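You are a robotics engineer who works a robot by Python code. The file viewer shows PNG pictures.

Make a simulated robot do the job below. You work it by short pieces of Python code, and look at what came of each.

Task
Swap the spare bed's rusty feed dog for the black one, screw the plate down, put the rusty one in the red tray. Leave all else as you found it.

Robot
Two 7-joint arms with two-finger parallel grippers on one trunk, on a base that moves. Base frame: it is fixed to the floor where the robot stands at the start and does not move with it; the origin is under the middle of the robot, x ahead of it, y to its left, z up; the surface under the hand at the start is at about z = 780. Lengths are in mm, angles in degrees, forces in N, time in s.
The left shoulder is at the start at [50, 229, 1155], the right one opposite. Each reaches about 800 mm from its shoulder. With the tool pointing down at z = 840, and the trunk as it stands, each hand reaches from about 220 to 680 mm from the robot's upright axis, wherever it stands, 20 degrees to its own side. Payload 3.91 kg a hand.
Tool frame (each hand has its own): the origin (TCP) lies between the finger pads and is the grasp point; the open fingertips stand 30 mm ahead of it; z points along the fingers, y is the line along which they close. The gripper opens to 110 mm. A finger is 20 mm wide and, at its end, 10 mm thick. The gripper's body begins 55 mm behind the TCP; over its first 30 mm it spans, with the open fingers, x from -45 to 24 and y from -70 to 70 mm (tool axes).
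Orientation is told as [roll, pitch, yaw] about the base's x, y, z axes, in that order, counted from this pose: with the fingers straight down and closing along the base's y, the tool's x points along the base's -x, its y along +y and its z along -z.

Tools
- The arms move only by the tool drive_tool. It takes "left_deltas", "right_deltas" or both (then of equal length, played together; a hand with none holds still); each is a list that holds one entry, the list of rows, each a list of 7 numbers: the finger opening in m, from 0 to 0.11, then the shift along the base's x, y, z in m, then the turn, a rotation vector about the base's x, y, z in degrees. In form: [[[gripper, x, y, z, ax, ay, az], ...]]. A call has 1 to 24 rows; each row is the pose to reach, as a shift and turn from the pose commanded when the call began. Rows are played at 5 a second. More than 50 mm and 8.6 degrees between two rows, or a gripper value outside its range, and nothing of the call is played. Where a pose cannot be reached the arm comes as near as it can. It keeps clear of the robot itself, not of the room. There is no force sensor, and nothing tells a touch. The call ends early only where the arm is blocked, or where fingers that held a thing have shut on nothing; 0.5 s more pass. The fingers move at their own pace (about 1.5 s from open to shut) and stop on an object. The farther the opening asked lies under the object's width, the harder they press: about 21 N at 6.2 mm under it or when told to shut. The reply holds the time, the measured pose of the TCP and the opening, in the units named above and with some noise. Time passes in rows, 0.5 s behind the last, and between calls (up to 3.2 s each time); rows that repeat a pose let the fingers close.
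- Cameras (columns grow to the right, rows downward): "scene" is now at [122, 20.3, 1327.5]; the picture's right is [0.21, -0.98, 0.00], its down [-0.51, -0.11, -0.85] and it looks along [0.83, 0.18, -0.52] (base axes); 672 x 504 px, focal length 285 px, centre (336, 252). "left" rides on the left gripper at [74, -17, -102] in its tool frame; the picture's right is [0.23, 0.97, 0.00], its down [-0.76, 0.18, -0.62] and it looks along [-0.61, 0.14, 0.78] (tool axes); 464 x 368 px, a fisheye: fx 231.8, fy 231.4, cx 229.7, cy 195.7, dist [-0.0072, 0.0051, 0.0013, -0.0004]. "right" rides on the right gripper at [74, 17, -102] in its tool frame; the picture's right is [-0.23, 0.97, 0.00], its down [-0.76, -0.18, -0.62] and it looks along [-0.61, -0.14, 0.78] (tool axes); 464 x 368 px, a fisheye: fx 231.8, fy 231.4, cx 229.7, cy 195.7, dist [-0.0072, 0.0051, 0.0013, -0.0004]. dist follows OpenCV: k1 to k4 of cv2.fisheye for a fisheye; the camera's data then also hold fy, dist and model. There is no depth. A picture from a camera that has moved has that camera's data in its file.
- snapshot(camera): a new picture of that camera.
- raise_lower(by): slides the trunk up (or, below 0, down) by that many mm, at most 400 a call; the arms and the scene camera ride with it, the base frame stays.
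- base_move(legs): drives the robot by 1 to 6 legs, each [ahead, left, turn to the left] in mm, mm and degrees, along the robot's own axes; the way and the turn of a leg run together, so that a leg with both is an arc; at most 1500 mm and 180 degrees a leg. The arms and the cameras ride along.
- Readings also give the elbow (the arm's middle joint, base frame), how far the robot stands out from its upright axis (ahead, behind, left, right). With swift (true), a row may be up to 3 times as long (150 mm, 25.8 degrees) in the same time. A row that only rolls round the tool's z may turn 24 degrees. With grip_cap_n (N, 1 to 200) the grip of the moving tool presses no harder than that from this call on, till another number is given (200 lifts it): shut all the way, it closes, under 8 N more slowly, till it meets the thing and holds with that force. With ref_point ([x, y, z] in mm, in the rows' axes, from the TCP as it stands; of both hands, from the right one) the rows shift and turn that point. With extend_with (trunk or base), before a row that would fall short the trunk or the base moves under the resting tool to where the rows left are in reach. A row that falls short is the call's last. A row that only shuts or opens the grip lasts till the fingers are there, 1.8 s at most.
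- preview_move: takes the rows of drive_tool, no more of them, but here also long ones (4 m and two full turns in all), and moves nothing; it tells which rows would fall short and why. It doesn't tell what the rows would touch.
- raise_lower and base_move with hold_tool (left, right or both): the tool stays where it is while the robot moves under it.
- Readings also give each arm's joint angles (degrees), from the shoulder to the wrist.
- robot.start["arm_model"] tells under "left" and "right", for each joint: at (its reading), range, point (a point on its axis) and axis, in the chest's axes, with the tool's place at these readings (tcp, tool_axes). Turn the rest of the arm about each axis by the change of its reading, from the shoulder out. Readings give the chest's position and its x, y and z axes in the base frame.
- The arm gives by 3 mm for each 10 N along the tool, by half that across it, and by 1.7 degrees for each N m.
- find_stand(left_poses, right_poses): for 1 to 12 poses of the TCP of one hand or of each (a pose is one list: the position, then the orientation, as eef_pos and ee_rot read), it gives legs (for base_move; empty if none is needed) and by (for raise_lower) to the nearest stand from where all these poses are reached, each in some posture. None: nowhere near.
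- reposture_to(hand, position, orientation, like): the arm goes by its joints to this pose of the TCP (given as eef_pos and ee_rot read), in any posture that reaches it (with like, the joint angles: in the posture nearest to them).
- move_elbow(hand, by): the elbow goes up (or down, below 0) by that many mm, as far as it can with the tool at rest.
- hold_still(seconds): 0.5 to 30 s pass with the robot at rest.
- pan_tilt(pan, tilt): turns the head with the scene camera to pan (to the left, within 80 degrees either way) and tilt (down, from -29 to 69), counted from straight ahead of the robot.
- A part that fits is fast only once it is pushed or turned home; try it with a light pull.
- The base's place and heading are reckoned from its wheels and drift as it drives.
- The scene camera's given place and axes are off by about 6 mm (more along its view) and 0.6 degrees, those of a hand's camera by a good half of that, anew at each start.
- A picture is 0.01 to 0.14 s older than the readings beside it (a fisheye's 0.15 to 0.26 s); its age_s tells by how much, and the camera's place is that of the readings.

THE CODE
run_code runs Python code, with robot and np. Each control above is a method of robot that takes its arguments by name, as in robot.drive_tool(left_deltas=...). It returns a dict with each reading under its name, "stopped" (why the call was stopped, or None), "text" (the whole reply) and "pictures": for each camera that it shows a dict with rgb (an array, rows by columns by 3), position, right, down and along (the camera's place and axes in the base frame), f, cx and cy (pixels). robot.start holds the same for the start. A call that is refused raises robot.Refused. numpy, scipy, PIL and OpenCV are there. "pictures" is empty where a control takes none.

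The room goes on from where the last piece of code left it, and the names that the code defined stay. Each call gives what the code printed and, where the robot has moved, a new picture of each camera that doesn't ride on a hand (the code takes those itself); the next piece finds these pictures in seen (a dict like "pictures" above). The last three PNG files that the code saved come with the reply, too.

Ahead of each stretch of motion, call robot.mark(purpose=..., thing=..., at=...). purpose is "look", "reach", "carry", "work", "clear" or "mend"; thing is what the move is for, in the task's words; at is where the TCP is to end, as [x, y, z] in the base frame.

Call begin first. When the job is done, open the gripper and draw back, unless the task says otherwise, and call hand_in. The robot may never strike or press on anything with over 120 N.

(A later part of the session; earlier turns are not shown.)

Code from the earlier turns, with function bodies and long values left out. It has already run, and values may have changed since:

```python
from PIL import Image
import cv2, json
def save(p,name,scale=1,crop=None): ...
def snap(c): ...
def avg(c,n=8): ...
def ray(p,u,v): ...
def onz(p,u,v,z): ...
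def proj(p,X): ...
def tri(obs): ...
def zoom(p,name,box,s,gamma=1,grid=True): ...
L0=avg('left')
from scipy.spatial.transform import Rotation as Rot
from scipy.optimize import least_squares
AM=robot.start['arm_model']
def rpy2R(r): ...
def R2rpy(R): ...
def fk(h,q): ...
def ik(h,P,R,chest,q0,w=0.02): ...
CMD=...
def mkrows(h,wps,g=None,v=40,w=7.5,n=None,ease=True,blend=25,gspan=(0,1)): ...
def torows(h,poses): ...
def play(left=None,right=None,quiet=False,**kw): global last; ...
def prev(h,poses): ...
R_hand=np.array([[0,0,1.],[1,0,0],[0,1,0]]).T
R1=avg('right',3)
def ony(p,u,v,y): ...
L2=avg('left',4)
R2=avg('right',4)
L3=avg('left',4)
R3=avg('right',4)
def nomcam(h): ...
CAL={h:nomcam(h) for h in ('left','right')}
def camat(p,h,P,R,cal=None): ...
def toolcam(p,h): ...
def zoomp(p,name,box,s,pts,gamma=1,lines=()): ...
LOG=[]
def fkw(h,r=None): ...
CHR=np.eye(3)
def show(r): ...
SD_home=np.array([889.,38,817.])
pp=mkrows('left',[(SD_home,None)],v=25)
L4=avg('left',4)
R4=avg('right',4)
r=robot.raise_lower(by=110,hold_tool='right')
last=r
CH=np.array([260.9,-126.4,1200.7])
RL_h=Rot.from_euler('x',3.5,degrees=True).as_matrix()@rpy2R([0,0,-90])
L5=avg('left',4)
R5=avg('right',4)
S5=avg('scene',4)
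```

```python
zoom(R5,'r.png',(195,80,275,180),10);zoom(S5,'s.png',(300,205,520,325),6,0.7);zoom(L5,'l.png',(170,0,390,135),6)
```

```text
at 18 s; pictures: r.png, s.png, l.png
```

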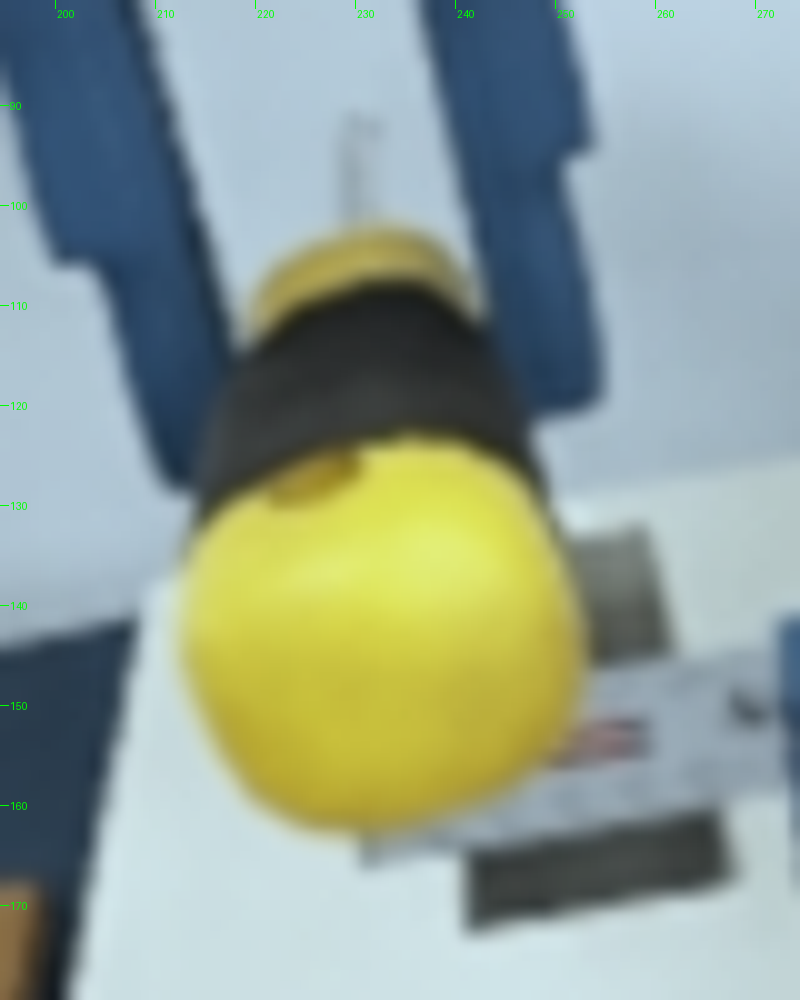

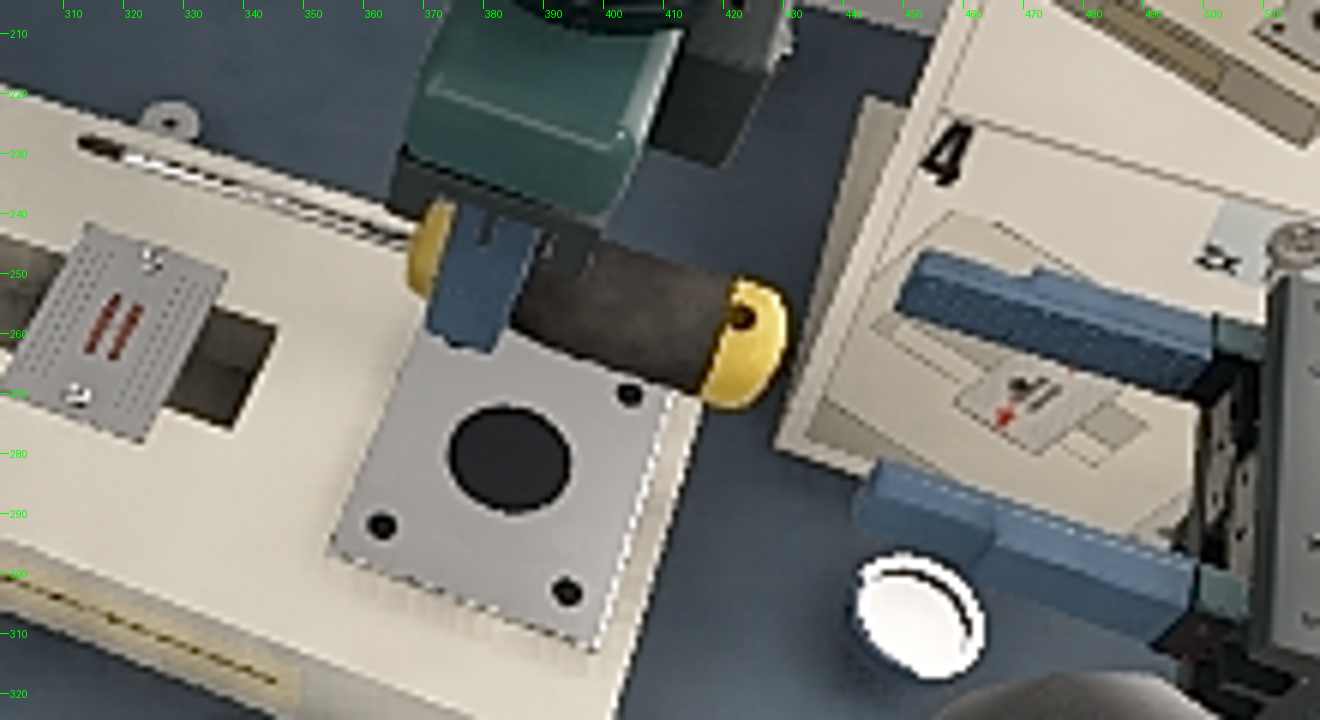

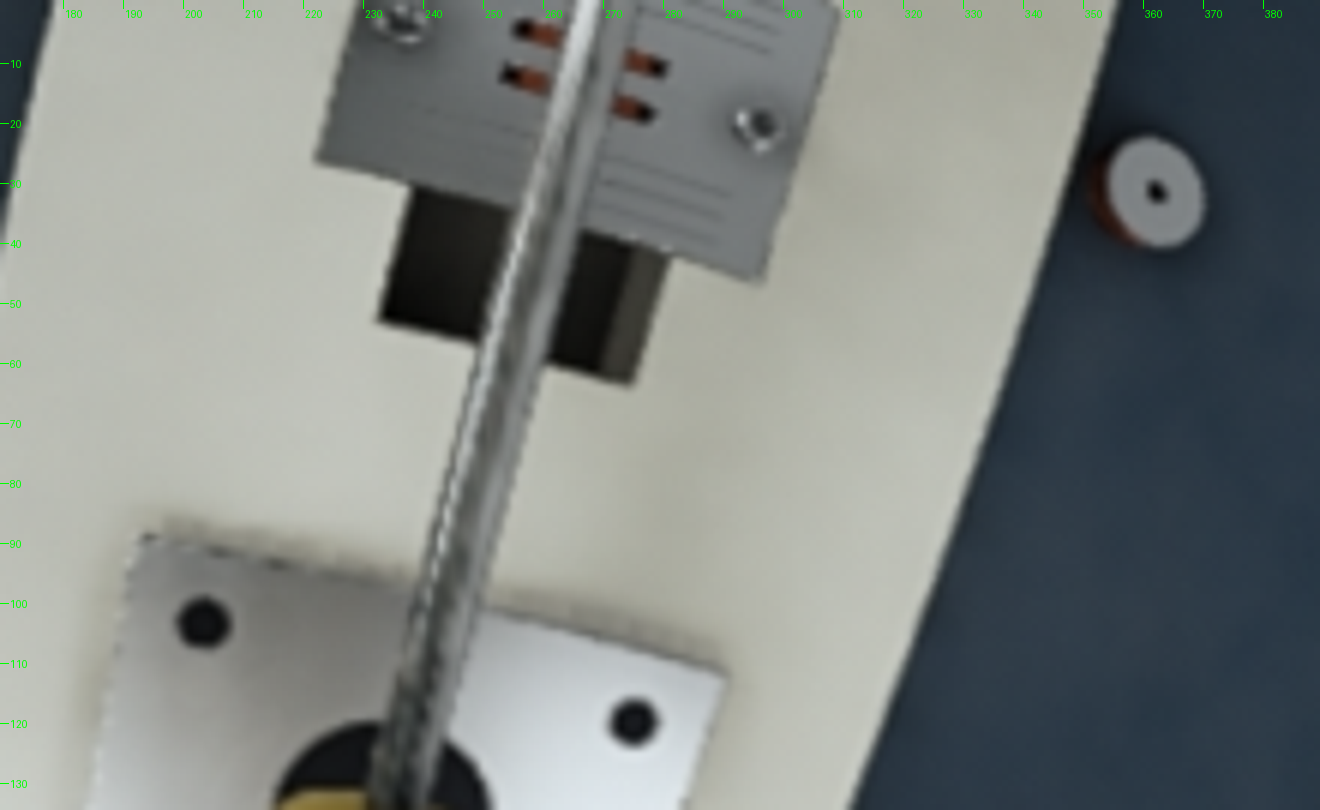

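```python
def gray(p): return np.asarray(p['rgb'],float).mean(2)
def blob(p,u,v,r,dark=True):
    g=gray(p)
    for _ in range(3):
        yy,xx=np.mgrid[:g.shape[0],:g.shape[1]]; d=np.hypot(xx-u,yy-v); m=d<=r
        bg=np.median(g[(d>r-1)&(d<=r+.5)]); w=(bg-g) if dark else (g-bg)
        w=np.clip(w-0.3*w[m].max(),0,None)*m; u,v=(w*xx).sum()/w.sum(),(w*yy).sum()/w.sum()
    return float(u),float(v)
V={}
def addv(name,p,h,pose=None,stand=1):
    V[name]=dict(p=p,h=h,pose=pose if pose is not None or h=='scene' else fkw(h),stand=stand,obs={})
def fkq(h,q,ch): p,R,_=fk(h,q); return p+np.array(ch),R
c0=[0,0,1154.3];c1=[260.9,-126.4,1154.3]
addv('L0',L0,'left',fkq('left',[57.25,9.8,-17.5,60.9,22,-114.6,11.2],c0),0)
addv('R1',R1,'right',fkq('right',[30.9,51.3,-51.5,108.6,-34.0,44.5,-91.8],c0),0)
addv('L2',L2,'left',fkq('left',[57.2,9.8,-17.5,60.9,22,-114.6,11.2],c1))
addv('R2',R2,'right',fkq('right',[30.6,51.0,-51.2,108.2,-33.7,44.9,-92.2],c1))
addv('L3',L3,'left',fkq('left',[65.3,4.1,-35.0,36.4,33.5,-95.6,-70.1],c1))
addv('L4',L4,'left',fkq('left',[64.5,2.0,-35.4,27.8,32.6,-87.7,-72.6],c1))
addv('L5',L5,'left');addv('R5',R5,'right');addv('S5',S5,'scene')
V['L5']['obs']=dict(pNR=(222,26),pFR=(296.3,46.5),tNR=(232.3,53),tFR=(274.8,63.7),sN=(236.3,2.3),sF=(296,20.5),hNL=blob(L5,203.3,103.3,7),hFL=blob(L5,275.2,119.8,7),bob=blob(L5,362.3,31.3,4))
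V['R2']['obs']=dict(pNL=(230.2,151.2),pNR=(230.3,166.3),tNR=(240.7,173),tFR=(268.7,167.5),tNL=(238.2,135.5),tFL=(259,131.5),bob=(318.7,155),hNL=blob(R2,229.7,195.4,4.5),hNR=blob(R2,229.2,227.7,6),wL=(192,172.3))
V['S5']['obs']=dict(pFL=(314,241.5),pFR=(337.3,249.3),pNR=(323.3,278),tFR=(345.7,259.2),tNR=(338,276),hNL=blob(S5,363,292,4.5),hNR=blob(S5,394,303,4.5),hFR=(404.3,270.2),bob=(327.7,225),wL=blob(S5,263.5,315.5,3),wR=blob(S5,275,321,3))
V['L2']['obs']=dict(bob=blob(L2,242.8,62.3,6));V['L4']['obs']=dict(bob=blob(L4,102.5,36.3,8))
V['L3']['obs']=dict(bob=blob(L3,133,32.7,7),hFL=blob(L3,20,202,6),hFR=blob(L3,36.3,241.7,4.5))
V['L0']['obs']=dict(pNR=(47,133),pNL=(89,138),tNR=(33.5,144.3),tFR=(41.2,177),tFL=(149,198.5),wL=blob(L0,148.7,33.7,6),wR=blob(L0,121.6,32.3,6),pFR=(58.7,190.5),sN=(67,143),sF=(74.7,189))
V['R1']['obs']=dict(tNL=(379.3,142),tFL=(398,139.5),pNL=(391,162),pFL=(424.7,156.5),pFR=(444.7,176),pNR=(410,183.8),tNR=(427.7,193),tFR=(447.5,187.7),sN=(404.5,170.7),sF=(431.3,165.3),hNL=blob(R1,443.7,223.5,6),wL=blob(R1,327.7,183.5,3.5),wR=blob(R1,333.3,194.3,3.5))
FING=[('left',L3,1,-1,55.8,(185.5,141)),('left',L3,1,1,55.8,(273.3,159.5)),('left',L3,-1,1,55.8,(264.8,182)),('right',R3,1,-1,59.8,(179,160)),('right',R3,1,1,59.8,(272.3,141.3)),('left',L2,1,-1,109.8,(144.7,134.5))]
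PT={}; SCAL={}
def mkcam(v,cal,st,sc):
    if v['h']=='scene':
        q=dict(v['p']); dR=Rot.from_rotvec(sc[3:],degrees=True).as_matrix()
        q['position']=np.array(q['position'])+sc[:3]
        for k in('right','down','along'): q[k]=dR@np.array(q[k])
        return q
    P,R=v['pose']
    if v['stand']==0:
        dR=Rot.from_rotvec([0,0,st[3]],degrees=True).as_matrix(); P=dR@P+st[:3];R=dR@R
    P=P+sc[:3];R=Rot.from_rotvec(sc[3:],degrees=True).as_matrix()@R
    return camat(v['p'],v['h'],P,R,cal[v['h']])
def bundle(verbose=True):
    global CAL,ST
    vs=[n for n in V if V[n]['obs']]
    names=sorted({k for n in vs for k in V[n]['obs']}); names=[k for k in names if sum(k in V[n]['obs'] for n in vs)>1]
    X0=[tri([(V[n]['p'],*V[n]['obs'][k]) for n in vs if k in V[n]['obs']])[0] for k in names]
    def unpack(x):
        cal={h:(nomcam(h)[0]+x[6*i:6*i+3],Rot.from_rotvec(x[6*i+3:6*i+6],degrees=True).as_matrix()@nomcam(h)[1]) for i,h in enumerate(('left','right'))}
        return cal,x[12:16],x[16:19],x[19:19+6*len(vs)].reshape(-1,6),dict(zip(names,x[19+6*len(vs):].reshape(-1,3)))
    def f(x,rep=False):
        cal,st,fg,sc,pt=unpack(x)
        res=[x[:12]/np.array([2,2,2,.3,.3,.3]*2),st/[5,5,.5,.5],fg/[1.,.7,.7]]
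        for n,s in zip(vs,sc):
            v=V[n];res.append(s/([5,5,5,.6,.6,.6] if v['h']=='scene' else [.3,.3,.3,.06,.06,.06]))
            c=mkcam(v,cal,st,s); ks=[k for k in v['obs'] if k in pt]
            if not ks: continue
            e=proj(c,np.array([pt[k] for k in ks]))-np.array([v['obs'][k] for k in ks]); res.append(e.ravel()/.4)
            if rep: print(n,'rms %.2f'%np.sqrt((e**2).mean()),'worst',ks[np.argmax(np.abs(e).max(1))],'%.2f'%np.abs(e).max(),s)
        for h,p,sx,sy,g,uv in FING:
            e=proj(camat(p,h,np.zeros(3),np.eye(3),cal[h]),[sx*(9.5+fg[0]),sy*(g/2+fg[1]),30+fg[2]])-uv; res.append(e/.7)
            if rep: print(h,e,end=' ')
        zs=np.array([pt[k][2] for k in('pNL','pNR','pFL','pFR','tNL','tNR','tFL','tFR') if k in pt]);res.append((zs-zs.mean())/.2)
        return np.concatenate(res)
    s=least_squares(f,np.r_[np.zeros(19+6*len(vs)),np.ravel(X0)],loss='soft_l1',f_scale=2)
    cal,st,fg,sc,pt=unpack(s.x);CAL=cal;ST=st;PT.update(pt);SCAL.update(dict(zip(vs,sc)))
    if verbose:
        f(s.x,True);print('\ncal',s.x[:6],s.x[6:12],'stand',st,'fing',fg)
        for k in pt: print(k,pt[k])
def cam(n): return mkcam(V[n],CAL,ST,SCAL.get(n,SCAL['S5'] if V[n]['h']=='scene' else np.zeros(6)))
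bundle()
```

```text
L0 rms 0.21 worst sF 0.70 [-0.1   0.01  0.03 -0.    0.   -0.01]
R1 rms 0.19 worst sN 0.40 [ 0.1  -0.01  0.07 -0.01 -0.03 -0.01]
L2 rms 0.08 worst bob 0.10 [ 0.01  0.06  0.01  0.01 -0.   -0.  ]
R2 rms 0.17 worst hNL 0.30 [-0.19 -0.08 -0.05 -0.    0.03  0.02]
L3 rms 0.08 worst hFL 0.16 [ 0.02 -0.01  0.02  0.    0.    0.01]
L4 rms 0.04 worst bob 0.05 [-0.04 -0.04  0.02  0.    0.    0.  ]
L5 rms 0.17 worst sF 0.41 [ 0.2   0.06 -0.1   0.   -0.02 -0.01]
S5 rms 0.20 worst pNR 0.52 [-0.35  2.81 -0.15 -0.12  0.21 -0.06]
left [-0.26  0.31] left [-0.07 -0.36] left [-0.32 -0.  ] right [0.63 0.06] right [-0.12 -0.36] left [-0.23  0.14] 
cal [ 0.87  0.69 -0.05 -0.29  0.14  0.02] [ 2.29  1.72 -1.15  0.03 -0.34 -0.08] stand [-0.86 -0.79  0.27  0.03] fing [-0.02  1.13 -0.25]
bob [798.86 104.46 789.49]
hFL [702.68 -46.7  842.15]
hFR [ 702.56 -108.35  842.26]
hNL [622.52 -46.15 843.33]
hNR [ 622.54 -107.97  843.21]
pFL [702.68  96.6  838.85]
pFR [702.21  39.33 838.86]
pNL [623.28  96.47 838.88]
pNR [623.44  39.71 838.85]
sF [693.44  67.37 840.48]
sN [631.4   68.38 840.57]
tFL [686.   162.73 838.86]
tFR [685.54  13.77 838.85]
tNL [640.28 163.03 838.83]
tNR [640.05  13.51 838.81]
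wL [523.15 133.42 788.2 ]
wR [522.95 103.61 788.57]
at 18 s; pictures: none, as the robot has not moved
```

```python
cS,cR,cL=cam('S5'),cam('R5'),cam('L5')
print('tip',tri([(cS,312.3,228),(cR,230.6,91.5)]))
print('cap',tri([(cS,420.3,261.5),(cR,232.7,143.2)]))
print('hole',tri([(cS,423.3,257.3),(cR,226,127.5)]))
print('collar front',tri([(cS,368.3,244.7),(cL,236.3,136)]))
print('shaft',tri([(cS,335,234.8),(cL,257,45)]))
def plane(c,a,b):
    n=np.cross(ray(c,*a),ray(c,*b)); n/=np.linalg.norm(n); return n,n@c['position']
n1,d1=plane(cS,(312.3,228),(420.3,261.5));n2,d2=plane(cL,(268.8,0),(236.6,130))
for y in (-140,-60,60): 
    print(y,np.linalg.solve([n1,n2,[0,1,0]],[d1,d2,y]))
PLh,RLh=fkw('left');print(PLh,fkw('right'))
print(ony(cR,232.7,143.2,-127),ony(cR,230.6,91.5,66))
c2=cam('L2');c3=cam('R2')
print(tri([(c2,273.5,145.6),(c3,343.5,140.2)]),tri([(c2,172,132.3),(c3,367.5,161.7),(cam('L3'),229.7,127)]),tri([(c2,107,127.5),(c3,389.8,183.8)]))
```

```text
tip (array([649.28,  66.62, 957.86]), [array([ 0.1, -0.6]), array([-0.4,  0.6])])
cap (array([ 650.56, -124.7 ,  957.25]), [array([ 0. , -0.7]), array([-0.8,  1. ])])
hole (array([ 648.55, -126.15,  972.77]), [array([ 0. , -0.7]), array([-0.9,  1.1])])
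collar front (array([650.33, -36.46, 957.03]), [array([-0.,  0.]), array([0. , 0.1])])
shaft (array([647.38,  20.82, 960.3 ]), [array([1.1, 0.1]), array([-0.4, -3.3])])
-140 [ 651.87 -140.    953.88]
-60 [650.23 -60.   955.58]
60 [647.76  60.   958.12]
[648.98 -58.95 983.04] (array([ 649.29, -195.42,  964.11]), array([[-0.,  1., -0.],
       [-0.,  0.,  1.],
       [ 1.,  0.,  0.]]))
[ 651.66 -127.    959.12] [650.15  66.   958.75]
(array([883.05, 163.76, 783.13]), [array([-0.,  0.]), array([-0.,  0.])]) (array([887.53,  48.09, 792.75]), [array([ 0.2, -0. ]), array([ 0.8, -0.1]), array([-1.5, -1.1])]) (array([891.79, -29.69, 795.22]), [array([ 0.1, -0.3]), array([ 0.2, -0.1])])
at 18 s; pictures: none, as the robot has not moved
```

```python
Rr_h=Rot.from_euler('z',0.4,degrees=True).as_matrix()@R_hand
pp=mkrows('right',[([650.6,-160,958.8],Rr_h),([650.6,-110,958.8],None)],v=30)
prev('right',pp)
robot.mark(purpose='reach',thing='screwdriver',at=[650.6,-110,958.8])
play(right=pp)
R6=avg('right',3);S6=avg('scene',3)
save(R6,'r.png',2);zoom(S6,'s.png',(300,205,520,325),5,0.7)
```

```text
every row is in reach
t 19.3 stopped: None | chest [260.9, -126.0, 1200.4] [-421.0, 82.0]
  l cmd [650. -60. 985.] [  0.    3.5 -90. ] gap 27.0 | meas-cmd [-0.7  0.6 -0.2] fk-cmd [-0.35  0.83 -1.71] [ 0.02 -0.03 -0.02] 
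     q [61.7, 21.8, -63.8, 110.3, 68.2, -115.1, -12.0] elb [570.6, 202.2, 1068.6]
  r cmd [ 650.6 -110.   958.8] [89.6 90.   0. ] gap 59.8 | meas-cmd [ 1.2 -0.2  0.2] fk-cmd [ 1.12 -0.11  1.09] [ 0.22 -0.02 -0.32] 
     q [31.5, 36.5, -58.9, 100.3, -41.6, 38.5, -93.9] elb [454.8, -527.4, 987.6]
at 19 s; pictures: scene, r.png, s.png
```

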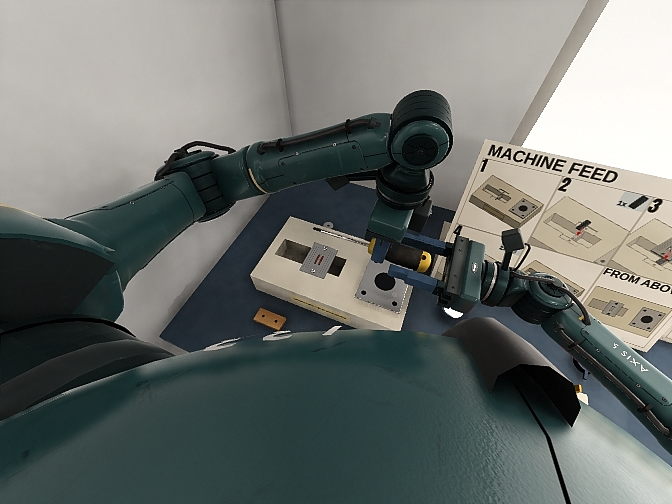

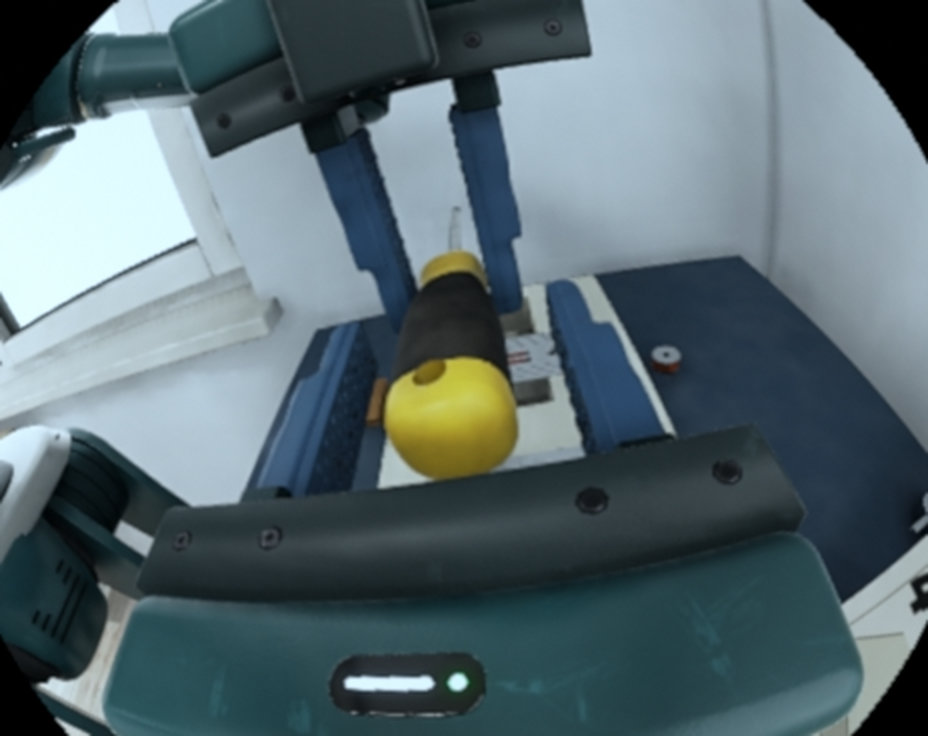

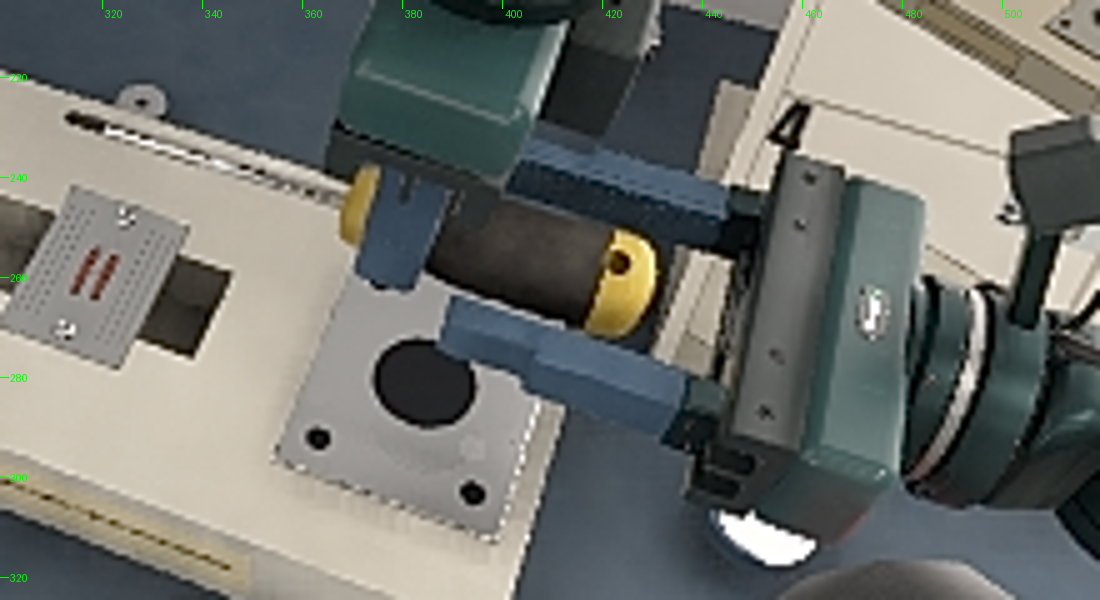

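```python
addv('R6',R6,'right'); c=cam('R6')
a=np.asarray(R6['rgb']); yel=((a[...,0]+a[...,1])/2-a[...,2])
big=cv2.resize(yel.astype(np.float32),None,fx=8,fy=8,interpolation=cv2.INTER_CUBIC)
m=(big>45).astype(np.uint8); m[:170*8]=0; m[:,:192*8]=0;m[:,270*8:]=0
cs=max(cv2.findContours(m,cv2.RETR_EXTERNAL,cv2.CHAIN_APPROX_NONE)[0],key=len)[:,0]
uv=(cs+.5)/8-.5
print(tri([(cR,226,127.5),(c,214.5,186)]))
X=np.array([ony(c,u,v,-122) for u,v in uv])
print(X[:,0].min(),X[:,0].max(),X[:,2].max())
cx=(X[:,0].min()+X[:,0].max())/2
im=np.full((800,800,3),255,np.uint8)
for x in X: cv2.circle(im,(int(400+(x[0]-cx)*18),int(400-(x[2]-958.5)*18)),1,(0,0,0))
cv2.circle(im,(400,400),int(16*18),(255,0,0));Image.fromarray(im).save('l.png')
zoom(R6,'r.png',(180,95,275,245),6,0.7)
```

```text
(array([ 648.68, -122.78,  972.47]), [array([-0.6, -0.1]), array([1. , 0.2])])
631.1443128083528 666.819300759087 975.5242232139697
at 19 s; pictures: l.png, r.png
```

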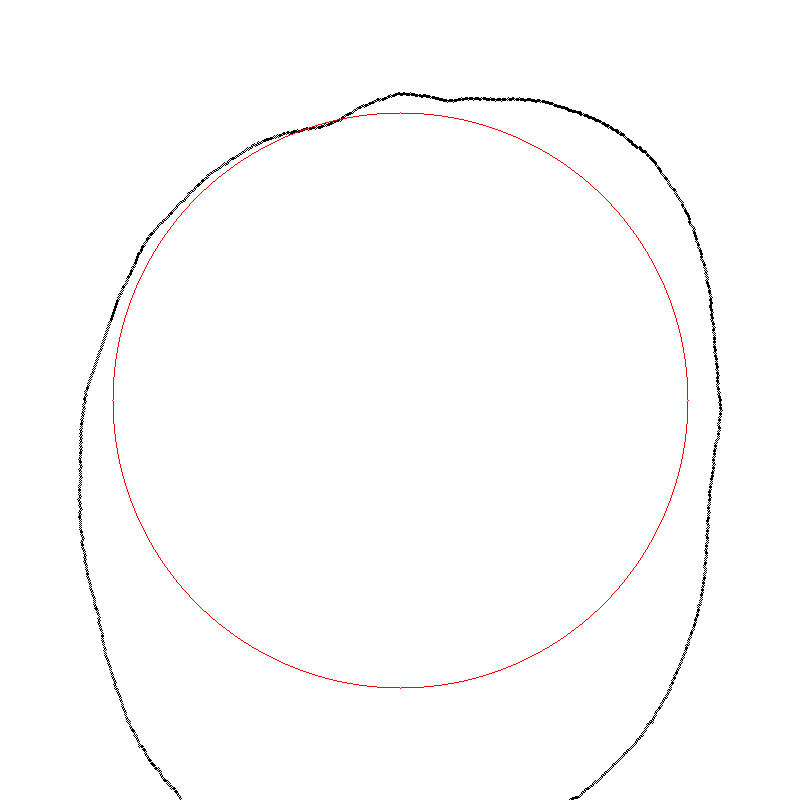

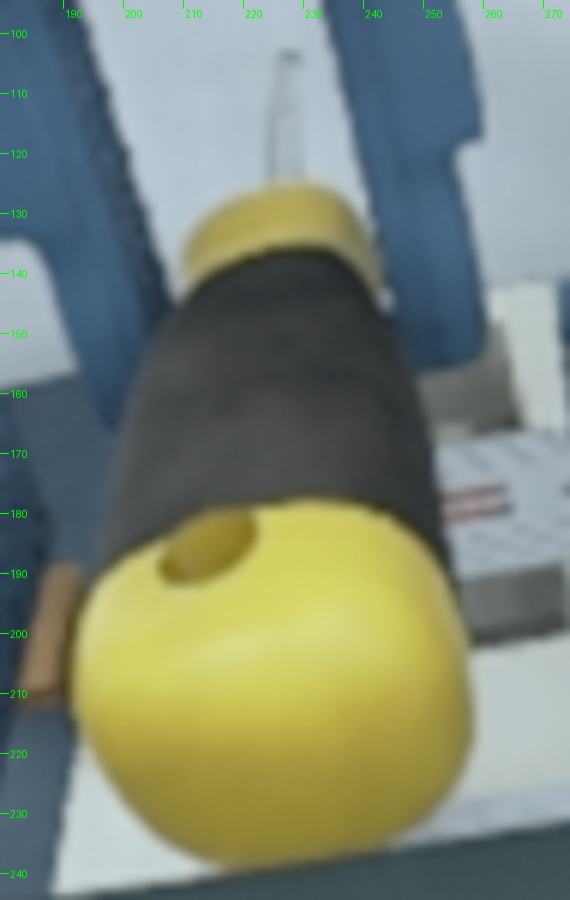

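```python
Rr_h2=Rot.from_euler('y',-7,degrees=True).as_matrix()@Rr_h
P=np.array([650.0,-110,957.6])
play(right=[(P,Rr_h2,45),(P,Rr_h2,0)])
HO={h:[np.array(CMD[h][0]),np.array(CMD[h][1])] for h in CMD}; HOfk={h:fkw(h) for h in CMD}
if 24<last['right_finger_gap']<36:
    robot.mark(purpose='clear',thing='screwdriver',at=[650,-60,985])
    play(left=[(CMD['left'][0],CMD['left'][1],50)])
R7=avg('right',3);S7=avg('scene',3);L7=avg('left',3)
addv('R7',R7,'right');addv('L7',L7,'left');addv('S7',S7,'scene')
save(R7,'r.png',2);zoom(S7,'s.png',(300,205,520,325),5,0.7);save(L7,'l.png',2)
```

```text
t 20.6 stopped: None | chest [260.9, -125.9, 1200.4] [-421.0, 82.0]
  l cmd [650. -60. 985.] [  0.    3.5 -90. ] gap 27.0 | meas-cmd [-0.4  0.7  0.1] fk-cmd [-0.06  0.89 -1.7 ] [ 0.04 -0.12  0.02] 
     q [61.7, 21.8, -63.8, 110.3, 68.1, -115.1, -12.0] elb [570.6, 202.2, 1068.6]
  r cmd [ 650.  -110.   957.6] [89.6 83.  -0. ] gap 31.8 | meas-cmd [-0.2 -0.3  1. ] fk-cmd [ 0.41 -0.78  0.78] [-0.09 -0.    0.19] 
     q [30.6, 36.1, -57.6, 100.2, -43.6, 39.7, -99.5] elb [452.9, -522.4, 980.2]
t 21.4 stopped: None | chest [260.9, -125.9, 1200.4] [-421.0, 82.0]
  l cmd [650. -60. 985.] [  0.    3.5 -90. ] gap 50.1 | meas-cmd [-0.4  0.8  0.1] fk-cmd [-0.06  0.89 -1.7 ] [ 0.04 -0.12  0.02] 
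     q [61.7, 21.8, -63.8, 110.3, 68.1, -115.1, -12.0] elb [570.6, 202.2, 1068.6]
  r cmd [ 650.  -110.   957.6] [89.6 83.  -0. ] gap 31.8 | meas-cmd [ 0.3 -0.4  1.1] fk-cmd [ 1.16 -0.78  1.36] [-0.1  -0.    0.09] 
     q [30.7, 36.1, -57.6, 100.2, -43.6, 39.6, -99.4] elb [452.3, -523.4, 982.4]
at 21 s; pictures: scene, r.png, s.png, l.png
```

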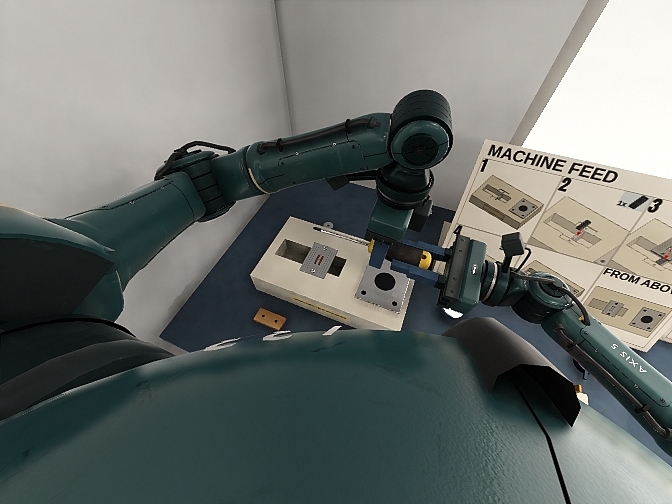

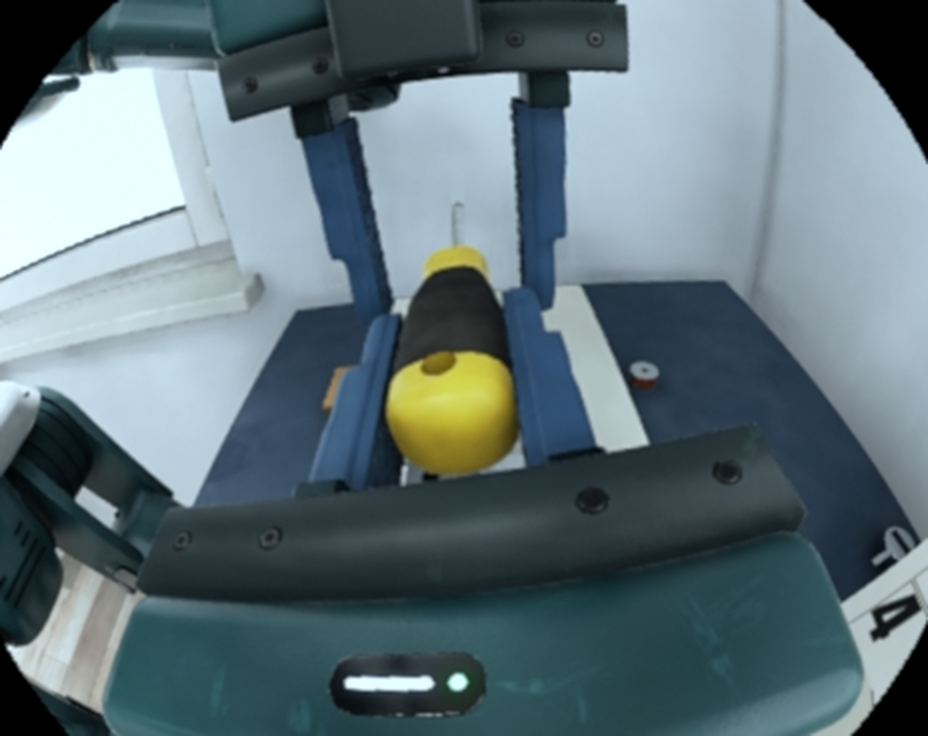

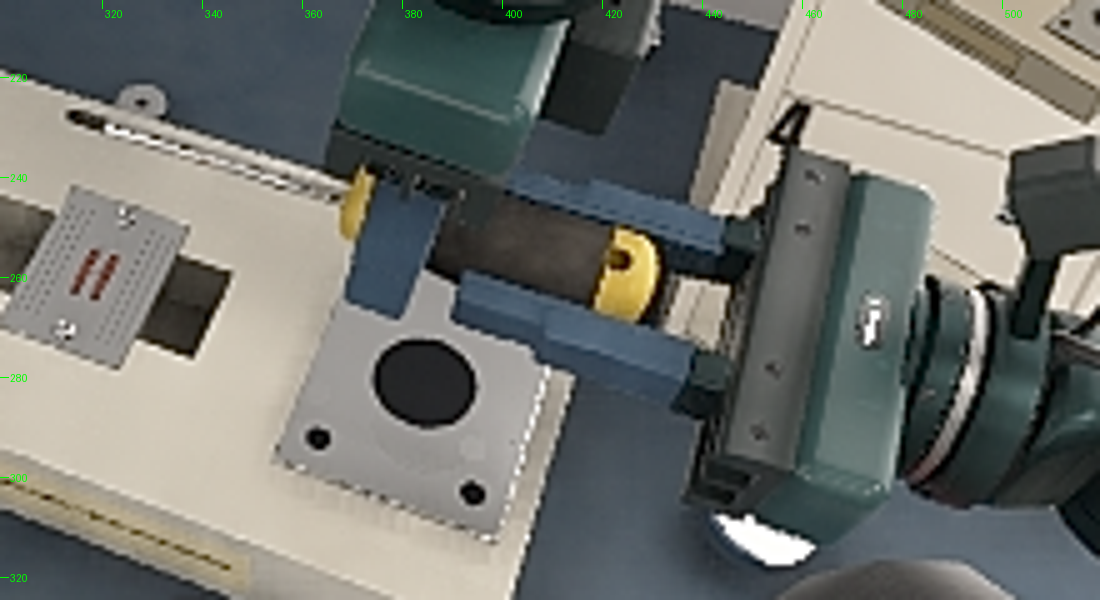

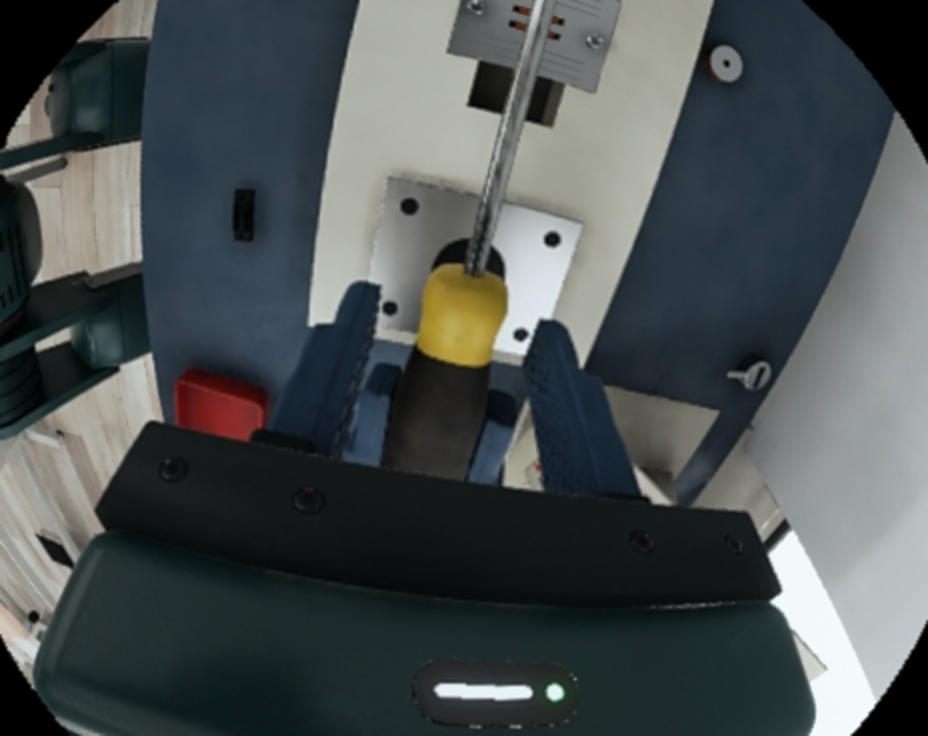

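```python
def sim(h,pp,q=None,verbose=True):
    q=np.array(last[h+'_joint angles'],float) if q is None else q; E=[];em=0
    for p,r,g in pp:
        q,e,pts=ik(h,p,r,CH,q);E.append(pts[3]);em=max(em,e)
    E=np.array(E)
    if verbose: print(h,'rows',len(pp),'q',q.round(),'err %.1f'%em,'elbow end',E[-1].round(),'max y',E[:,1].max().round(),'min z',E[:,2].min().round())
    return q
def Rx(a): return Rot.from_euler('x',a,degrees=True).as_matrix()
def Ry(a): return Rot.from_euler('y',a,degrees=True).as_matrix()
def Rz(a): return Rot.from_euler('z',a,degrees=True).as_matrix()
R_obs=Rx(-30)@rpy2R([0,0,-90]);P_obs=np.array([670,122,878.])
pl=mkrows('left',[([650,95,975],rpy2R([0,0,-90])),(P_obs,R_obs)],g=100)
for i in range(1,len(pl)+1): sim('left',pl[:i])
pr=mkrows('right',[([650,-110,1050],Rx(-30)@R_hand),([632,68,1035],rpy2R([0,0,-90])),(None,[0,0,-270])])
sim('right',pr)
zoom(L7,'l.png',(105,85,140,130),20,0.5)
c=cam('L7');print([onz(c,u,v,783) for u,v in [(117,94.3),(128,94.6),(126.7,120.5),(116,120)]])
```

```text
left rows 1 q [  62.   25.  -63.  112.   69. -114.  -13.] err 0.0 elbow end [ 568.  219. 1072.] max y 219.0 min z 1072.0
left rows 2 q [  60.   33.  -61.  116.   71. -112.  -17.] err 0.0 elbow end [ 550.  254. 1074.] max y 254.0 min z 1072.0
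left rows 3 q [  58.   40.  -59.  118.   72. -110.  -21.] err 0.0 elbow end [ 528.  287. 1078.] max y 287.0 min z 1072.0
left rows 4 q [  56.   47.  -57.  119.   73. -107.  -27.] err 0.0 elbow end [ 503.  317. 1085.] max y 317.0 min z 1072.0
left rows 5 q [  53.   53.  -54.  119.   75. -102.  -32.] err 0.0 elbow end [ 478.  340. 1090.] max y 340.0 min z 1072.0
left rows 6 q [ 48.  57. -52. 117.  76. -93. -38.] err 0.0 elbow end [ 456.  353. 1086.] max y 353.0 min z 1072.0
left rows 7 q [ 43.  59. -51. 114.  80. -84. -45.] err 0.0 elbow end [ 437.  361. 1083.] max y 361.0 min z 1072.0
left rows 8 q [ 38.  61. -49. 109.  84. -76. -53.] err 0.0 elbow end [ 422.  366. 1079.] max y 366.0 min z 1072.0
left rows 9 q [ 34.  61. -48. 105.  89. -72. -59.] err 0.0 elbow end [ 414.  367. 1074.] max y 367.0 min z 1072.0
left rows 10 q [ 33.  61. -47. 104.  90. -70. -62.] err 0.0 elbow end [ 411.  367. 1072.] max y 367.0 min z 1072.0
right rows 38 q [ 111.  -22. -109.   67.  -60.   74.  171.] err 3.2 elbow end [ 575. -222. 1295.] max y -221.0 min z 998.0
[array([497.51, -64.66, 783.  ]), array([514.54, -63.54, 783.  ]), array([ 515.29, -101.96,  783.  ]), array([ 498.01, -103.24,  783.  ])]
at 21 s; pictures: l.png
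```

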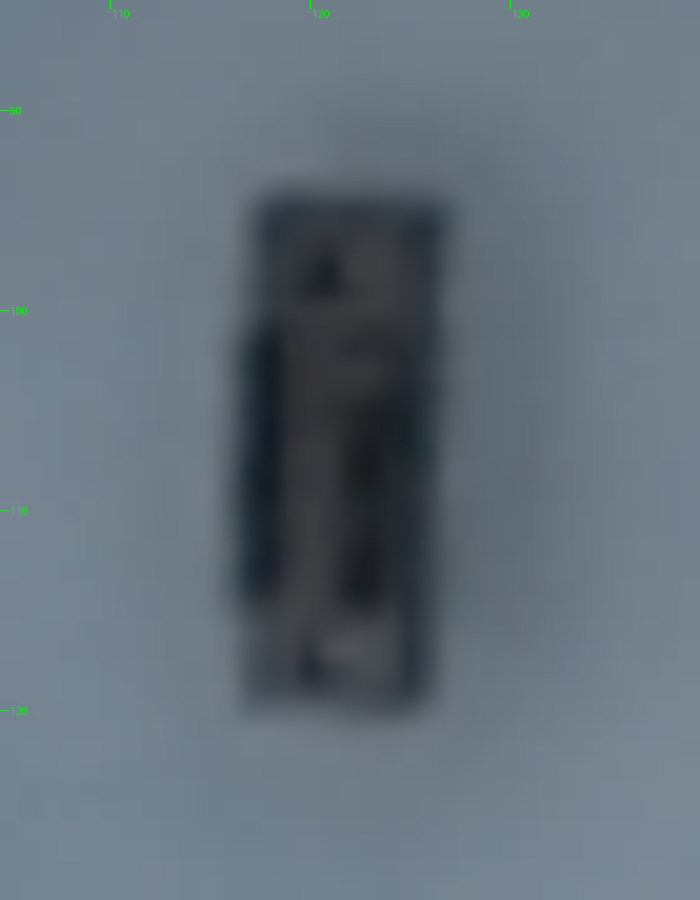

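```python
def ik_elbow(h,P,R,ey,q0):
    lo,hi=np.array(AM[h]['range']).T
    def f(q):
        p,r,pts=fk(h,q)
        return np.r_[p+CH-P,Rot.from_matrix(r@R.T).as_rotvec(degrees=True)*3,0.02*(pts[3][1]+CH[1]-ey)]
    s=least_squares(f,np.clip(q0,lo+2.1,hi-2.1),bounds=(lo+2,hi-2))
    return s.x,np.linalg.norm(s.fun[:6]),(fk(h,s.x)[2]+CH)[3]
q0=np.array(last['left_joint angles'])
for ey in (150,180,210):
    print(ik_elbow('left',np.array([670,122,920.]),R_obs,ey,np.array([20,10,0,90,40,-110,-70.])))
q1=ik_elbow('left',np.array([670,122,920.]),R_obs,180,np.array([20,10,0,90,40,-110,-70.]))[0]
for t in np.linspace(0,1,11):
    p,R,pts=fk('left',q0+(q1-q0)*t);print(p+CH,p+CH+R[:,2]*30,R2rpy(R),pts[3]+CH)
for n,P,o in [('holder',[523,117,825],[0,0,0]),('dog',[507,-85,811],[0,0,-90]),('tray',[495,-270,820],[0,0,-45]),('plate',[662,67,860],[0,0,0]),('sN',[632,67,900],[0,0,0])]:
    for ey in (-50,50,120,180): print(n,ey,*[np.round(x) for x in ik_elbow('left',np.array(P,float),rpy2R(o),ey,np.array([20,10,-20,90,20,-100,o[2]]))])
```

```text
(array([  16.16,   27.4 ,    0.76,  107.18,   63.47, -113.  ,  -66.32]), np.float64(0.06214593890230306), array([406.68, 245.53, 942.08]))
(array([  16.16,   27.41,    0.76,  107.18,   63.48, -113.  ,  -66.31]), np.float64(0.04264228026769897), array([406.69, 245.56, 942.1 ]))
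(array([  16.17,   27.42,    0.75,  107.18,   63.48, -113.  ,  -66.31]), np.float64(0.023146526456209376), array([406.71, 245.6 , 942.12]))
[649.94 -59.11 983.3 ] [650.01 -57.26 953.35] [  0.12   3.54 -89.97] [ 574.35  201.06 1068.84]
[654.3  -56.39 983.64] [653.38 -57.12 953.66] [ -1.72  -1.44 -91.46] [ 562.94  204.96 1050.75]
[659.52 -49.89 982.8 ] [657.82 -53.08 953.02] [ -2.99  -6.25 -92.43] [ 550.14  209.04 1033.6 ]
[665.15 -39.65 980.46] [662.9  -45.14 951.06] [ -3.76 -10.79 -92.97] [ 536.    213.29 1017.49]
[670.65 -25.77 976.42] [668.08 -33.39 947.52] [ -4.1  -14.99 -93.15] [ 520.59  217.67 1002.52]
[675.45  -8.42 970.58] [672.81 -17.93 942.25] [ -4.07 -18.79 -93.04] [504.   222.17 988.79]
[678.98  12.21 962.99] [676.5    1.04 935.26] [ -3.72 -22.12 -92.7 ] [486.3  226.76 976.41]
[680.68  35.87 953.81] [678.58  23.31 926.65] [ -3.09 -24.94 -92.18] [467.61 231.43 965.47]
[680.03  62.27 943.31] [678.5   48.6  916.65] [ -2.23 -27.21 -91.53] [448.03 236.13 956.05]
[676.6   91.1  931.88] [675.78  76.61 905.62] [ -1.18 -28.91 -90.79] [427.68 240.85 948.24]
[670.01 121.99 919.98] [670.01 106.98 894.  ] [  0.01 -30.   -90.  ] [406.69 245.56 942.1 ]
holder -50 [ -15.   20.   -7.  133.   19. -113.   20.] 1.0 [254. 207. 914.]
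holder 50 [ -15.   21.   -7.  133.   19. -113.   20.] 0.0 [254. 209. 914.]
holder 120 [ -15.   21.   -7.  133.   20. -113.   21.] 0.0 [255. 210. 915.]
holder 180 [ -15.   21.   -7.  133.   20. -113.   21.] 0.0 [255. 211. 915.]
dog -50 [   8.   14.  -55.  121.   16. -113.  -28.] 0.0 [367. 162. 901.]
dog 50 [   9.   14.  -55.  121.   16. -113.  -28.] 0.0 [368. 162. 901.]
dog 120 [   9.   14.  -55.  121.   17. -113.  -28.] 0.0 [368. 163. 901.]
dog 180 [  15.   18.  -61.  121.   23. -111.  -21.] 0.0 [396. 180. 912.]
tray -50 [   5.  -21.  -59.   91.   -7. -111.   13.] 0.0 [347. -24. 920.]
tray 50 [ 44. -10. -90.  91.  45. -98.  53.] 0.0 [520.  28. 984.]
tray 120 [ 44. -10. -90.  91.  45. -98.  53.] 0.0 [520.  29. 984.]
tray 180 [ 44. -10. -90.  91.  45. -98.  53.] 0.0 [520.  29. 984.]
plate -50 [  22.   27.  -30.  110.   37. -113.   39.] 0.0 [434. 234. 947.]
plate 50 [  22.   27.  -30.  110.   37. -113.   39.] 0.0 [434. 234. 947.]
plate 120 [  22.   27.  -30.  110.   37. -113.   39.] 0.0 [434. 234. 947.]
plate 180 [  22.   27.  -30.  110.   37. -113.   39.] 0.0 [434. 234. 947.]
sN -50 [  29.   37.  -38.  120.   51. -113.   52.] 0.0 [447. 279. 984.]
sN 50 [  29.   37.  -38.  120.   51. -113.   52.] 0.0 [447. 279. 984.]
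sN 120 [  29.   37.  -38.  120.   51. -113.   52.] 0.0 [447. 279. 984.]
sN 180 [  29.   37.  -38.  120.   51. -113.   52.] 0.0 [447. 279. 984.]
at 21 s; pictures: none, as the robot has not moved
```

```python
robot.mark(purpose='carry',thing='screwdriver',at=[650,-110,958])
r=robot.base_move(legs=[[-60,10,15]],hold_tool='both'); last=r; print(r['text'])
```

```text
time: 24.2
left_eef_pos: [648.8, -59.2, 984.0]
left_ee_rot: [0.2, 3.9, -90.0]
left_finger_gap: 50.1
left_joint angles: [70.5, -0.6, -69.9, 79.1, 64.0, -108.0, -32.7]
left_elbow: [478.0, 166.1, 1105.5]
right_eef_pos: [648.7, -109.6, 959.3]
right_ee_rot: [89.5, 82.9, 0.4]
right_finger_gap: 31.8
right_joint angles: [21.2, 48.0, -43.8, 100.1, -33.7, 39.8, -106.6]
right_elbow: [449.9, -523.6, 1006.7]
trunk travel left (down, up): [-422.0, 81.0]
robot x, y, heading: [197.5, -124.0, 15.3]
stands out: [510.0, 295.0, 295.0, 525.0]
chest position: [197.6, -123.5, 1201.7]
chest axes: [[0.9654, 0.2607, 0.0001], [-0.2607, 0.9654, 0.0002], [-0.0001, -0.0003, 1.0]]
head pan, tilt: [22.0, 54.0]
at 24 s; pictures: scene
```

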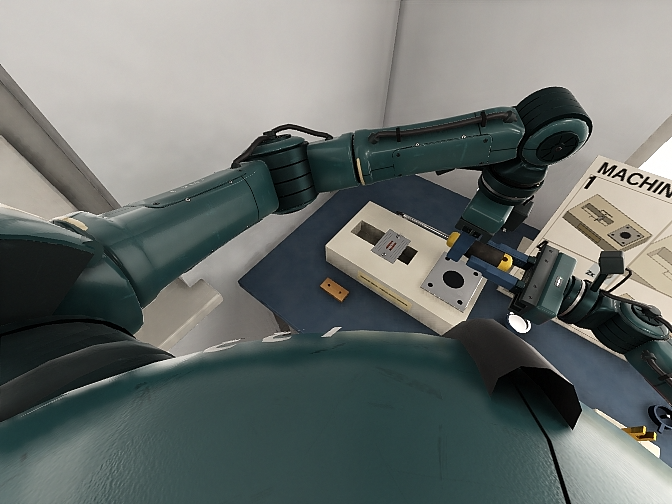

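```python
CH=np.array([197.6,-123.7,1201.2]);CHR=Rz(15.11)
def chain(h,q):
    p,R,pts=fk(h,q); return CHR@p+CH,CHR@R,pts@CHR.T+CH
def ik(h,P,R,chest,q0,w=0.02):
    lo,hi=np.array(AM[h]['range']).T
    def f(q):
        p,r,_=chain(h,q)
        return np.r_[p-P,Rot.from_matrix(r@R.T).as_rotvec(degrees=True)*3,w*(q-q0)]
    s=least_squares(f,np.clip(q0,lo+1.1,hi-1.1),bounds=(lo+1,hi-1))
    return s.x,np.linalg.norm(s.fun[:6]),chain(h,s.x)[2]
def ik_elbow(h,P,R,ey,q0):
    lo,hi=np.array(AM[h]['range']).T
    def f(q):
        p,r,pts=chain(h,q)
        return np.r_[p-P,Rot.from_matrix(r@R.T).as_rotvec(degrees=True)*3,0.02*(pts[3][1]-ey)]
    s=least_squares(f,np.clip(q0,lo+2.1,hi-2.1),bounds=(lo+2,hi-2))
    return s.x,np.linalg.norm(s.fun[:6]),chain(h,s.x)[2][3]
def look(name,h,n=4):
    p=avg(h,n); addv(name,p,h); return cam(name)
def corner(p,u,v,w=3):
    c=np.array([[[u,v]]],np.float32)
    cv2.cornerSubPix(gray(p).astype(np.float32),c,(w,w),(-1,-1),(3,40,1e-3)); return tuple(float(x) for x in c[0,0])
def auto(name,keys,verbose=True):
    c=cam(name);p=V[name]['p']
    for k in keys:
        u,v=proj(c,PT[k]); s=c['f']/np.linalg.norm(PT[k]-c['position'])
        rad={'h':4.6,'b':1.8,'w':2.4}.get(k[0])
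        m=blob(p,u,v,rad*s+2.5) if rad else corner(p,u,v)
        V[name]['obs'][k]=m
        if verbose: print(k,np.array(m)-[u,v],end='; ')
    print()
c=look('L8','left');auto('L8',['hNL','hFL','hNR','hFR','bob','tNR','tFR','pNR','pFR'])
c2=look('R8','right');auto('R8',['bob'])
c3=look('S8','scene');auto('S8',['hNL','hNR','hFR','wL','wR','tNL','tFL','tNR'])
for k in ['hNL','hFL','hNR','hFR','bob']: print(k,onz(c,*V['L8']['obs'][k],PT[k][2])-PT[k])
show(last);save(c,'l.png',2)
for h in CMD: CMD[h][0],CMD[h][1]=fkw(h)
pl=mkrows('left',[([650,95,975],rpy2R([0,0,-90])),(P_obs,R_obs)],g=100)
sim('left',pl)
print(ik_elbow('left',P_obs,R_obs,150,np.array([20,10,0,90,40,-110,-70.])))
```

```text
hNL [-0.33  2.43]; hFL [-0.29  2.77]; hNR [-0.51  2.42]; hFR [2.08 3.82]; bob [0.35 2.35]; tNR [-0.06  2.58]; tFR [ 0. -0.]; pNR [-0.62  2.72]; pFR [0. 0.]; 
bob [-0.5   0.57]; 
hNL [0.49 0.9 ]; hNR [0.54 1.12]; hFR [ 1.62 -0.74]; wL [0.46 0.16]; wR [0.77 0.42]; tNL [1.14 0.46]; tFL [1.35 0.66]; tNR [0.36 0.84]; 
hNL [ 0.17 -2.75  0.  ]
hFL [ 0.67 -3.24  0.  ]
hNR [-0.09 -3.24  0.  ]
hFR [ 4.09 -4.53  0.  ]
bob [ 1.58 -3.04  0.  ]
t 24.2 stopped: None | chest [197.6, -123.5, 1201.7] [-422.0, 81.0]
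  l cmd [650. -60. 985.] [  0.    3.5 -90. ] gap 50.1 | meas-cmd [-1.2  0.8 -1. ] fk-cmd [-2.9   0.47 -0.69] [ 0.2  -0.17 -0.01] 
     q [70.5, -0.6, -69.9, 79.1, 64.0, -108.0, -32.7] elb [478.0, 166.1, 1105.5]
  r cmd [ 650.  -110.   957.6] [89.6 83.  -0. ] gap 31.8 | meas-cmd [-1.3  0.4  1.7] fk-cmd [-2.36  0.97  1.06] [ 0.04 -0.1   0.26] 
     q [21.2, 48.0, -43.8, 100.1, -33.7, 39.8, -106.6] elb [449.9, -523.6, 1006.7]
left rows 10 q [ 52.  26. -53.  71.  82. -85. -73.] err 0.0 elbow end [ 378.  290. 1036.] max y 294.0 min z 1036.0
(array([  37.38,   -2.55,   -0.82,   70.89,   30.15, -112.47,  -92.09]), np.float64(6.624227791305765e-13), array([386.69, 150.  , 967.29]))
at 24 s; pictures: l.png
```

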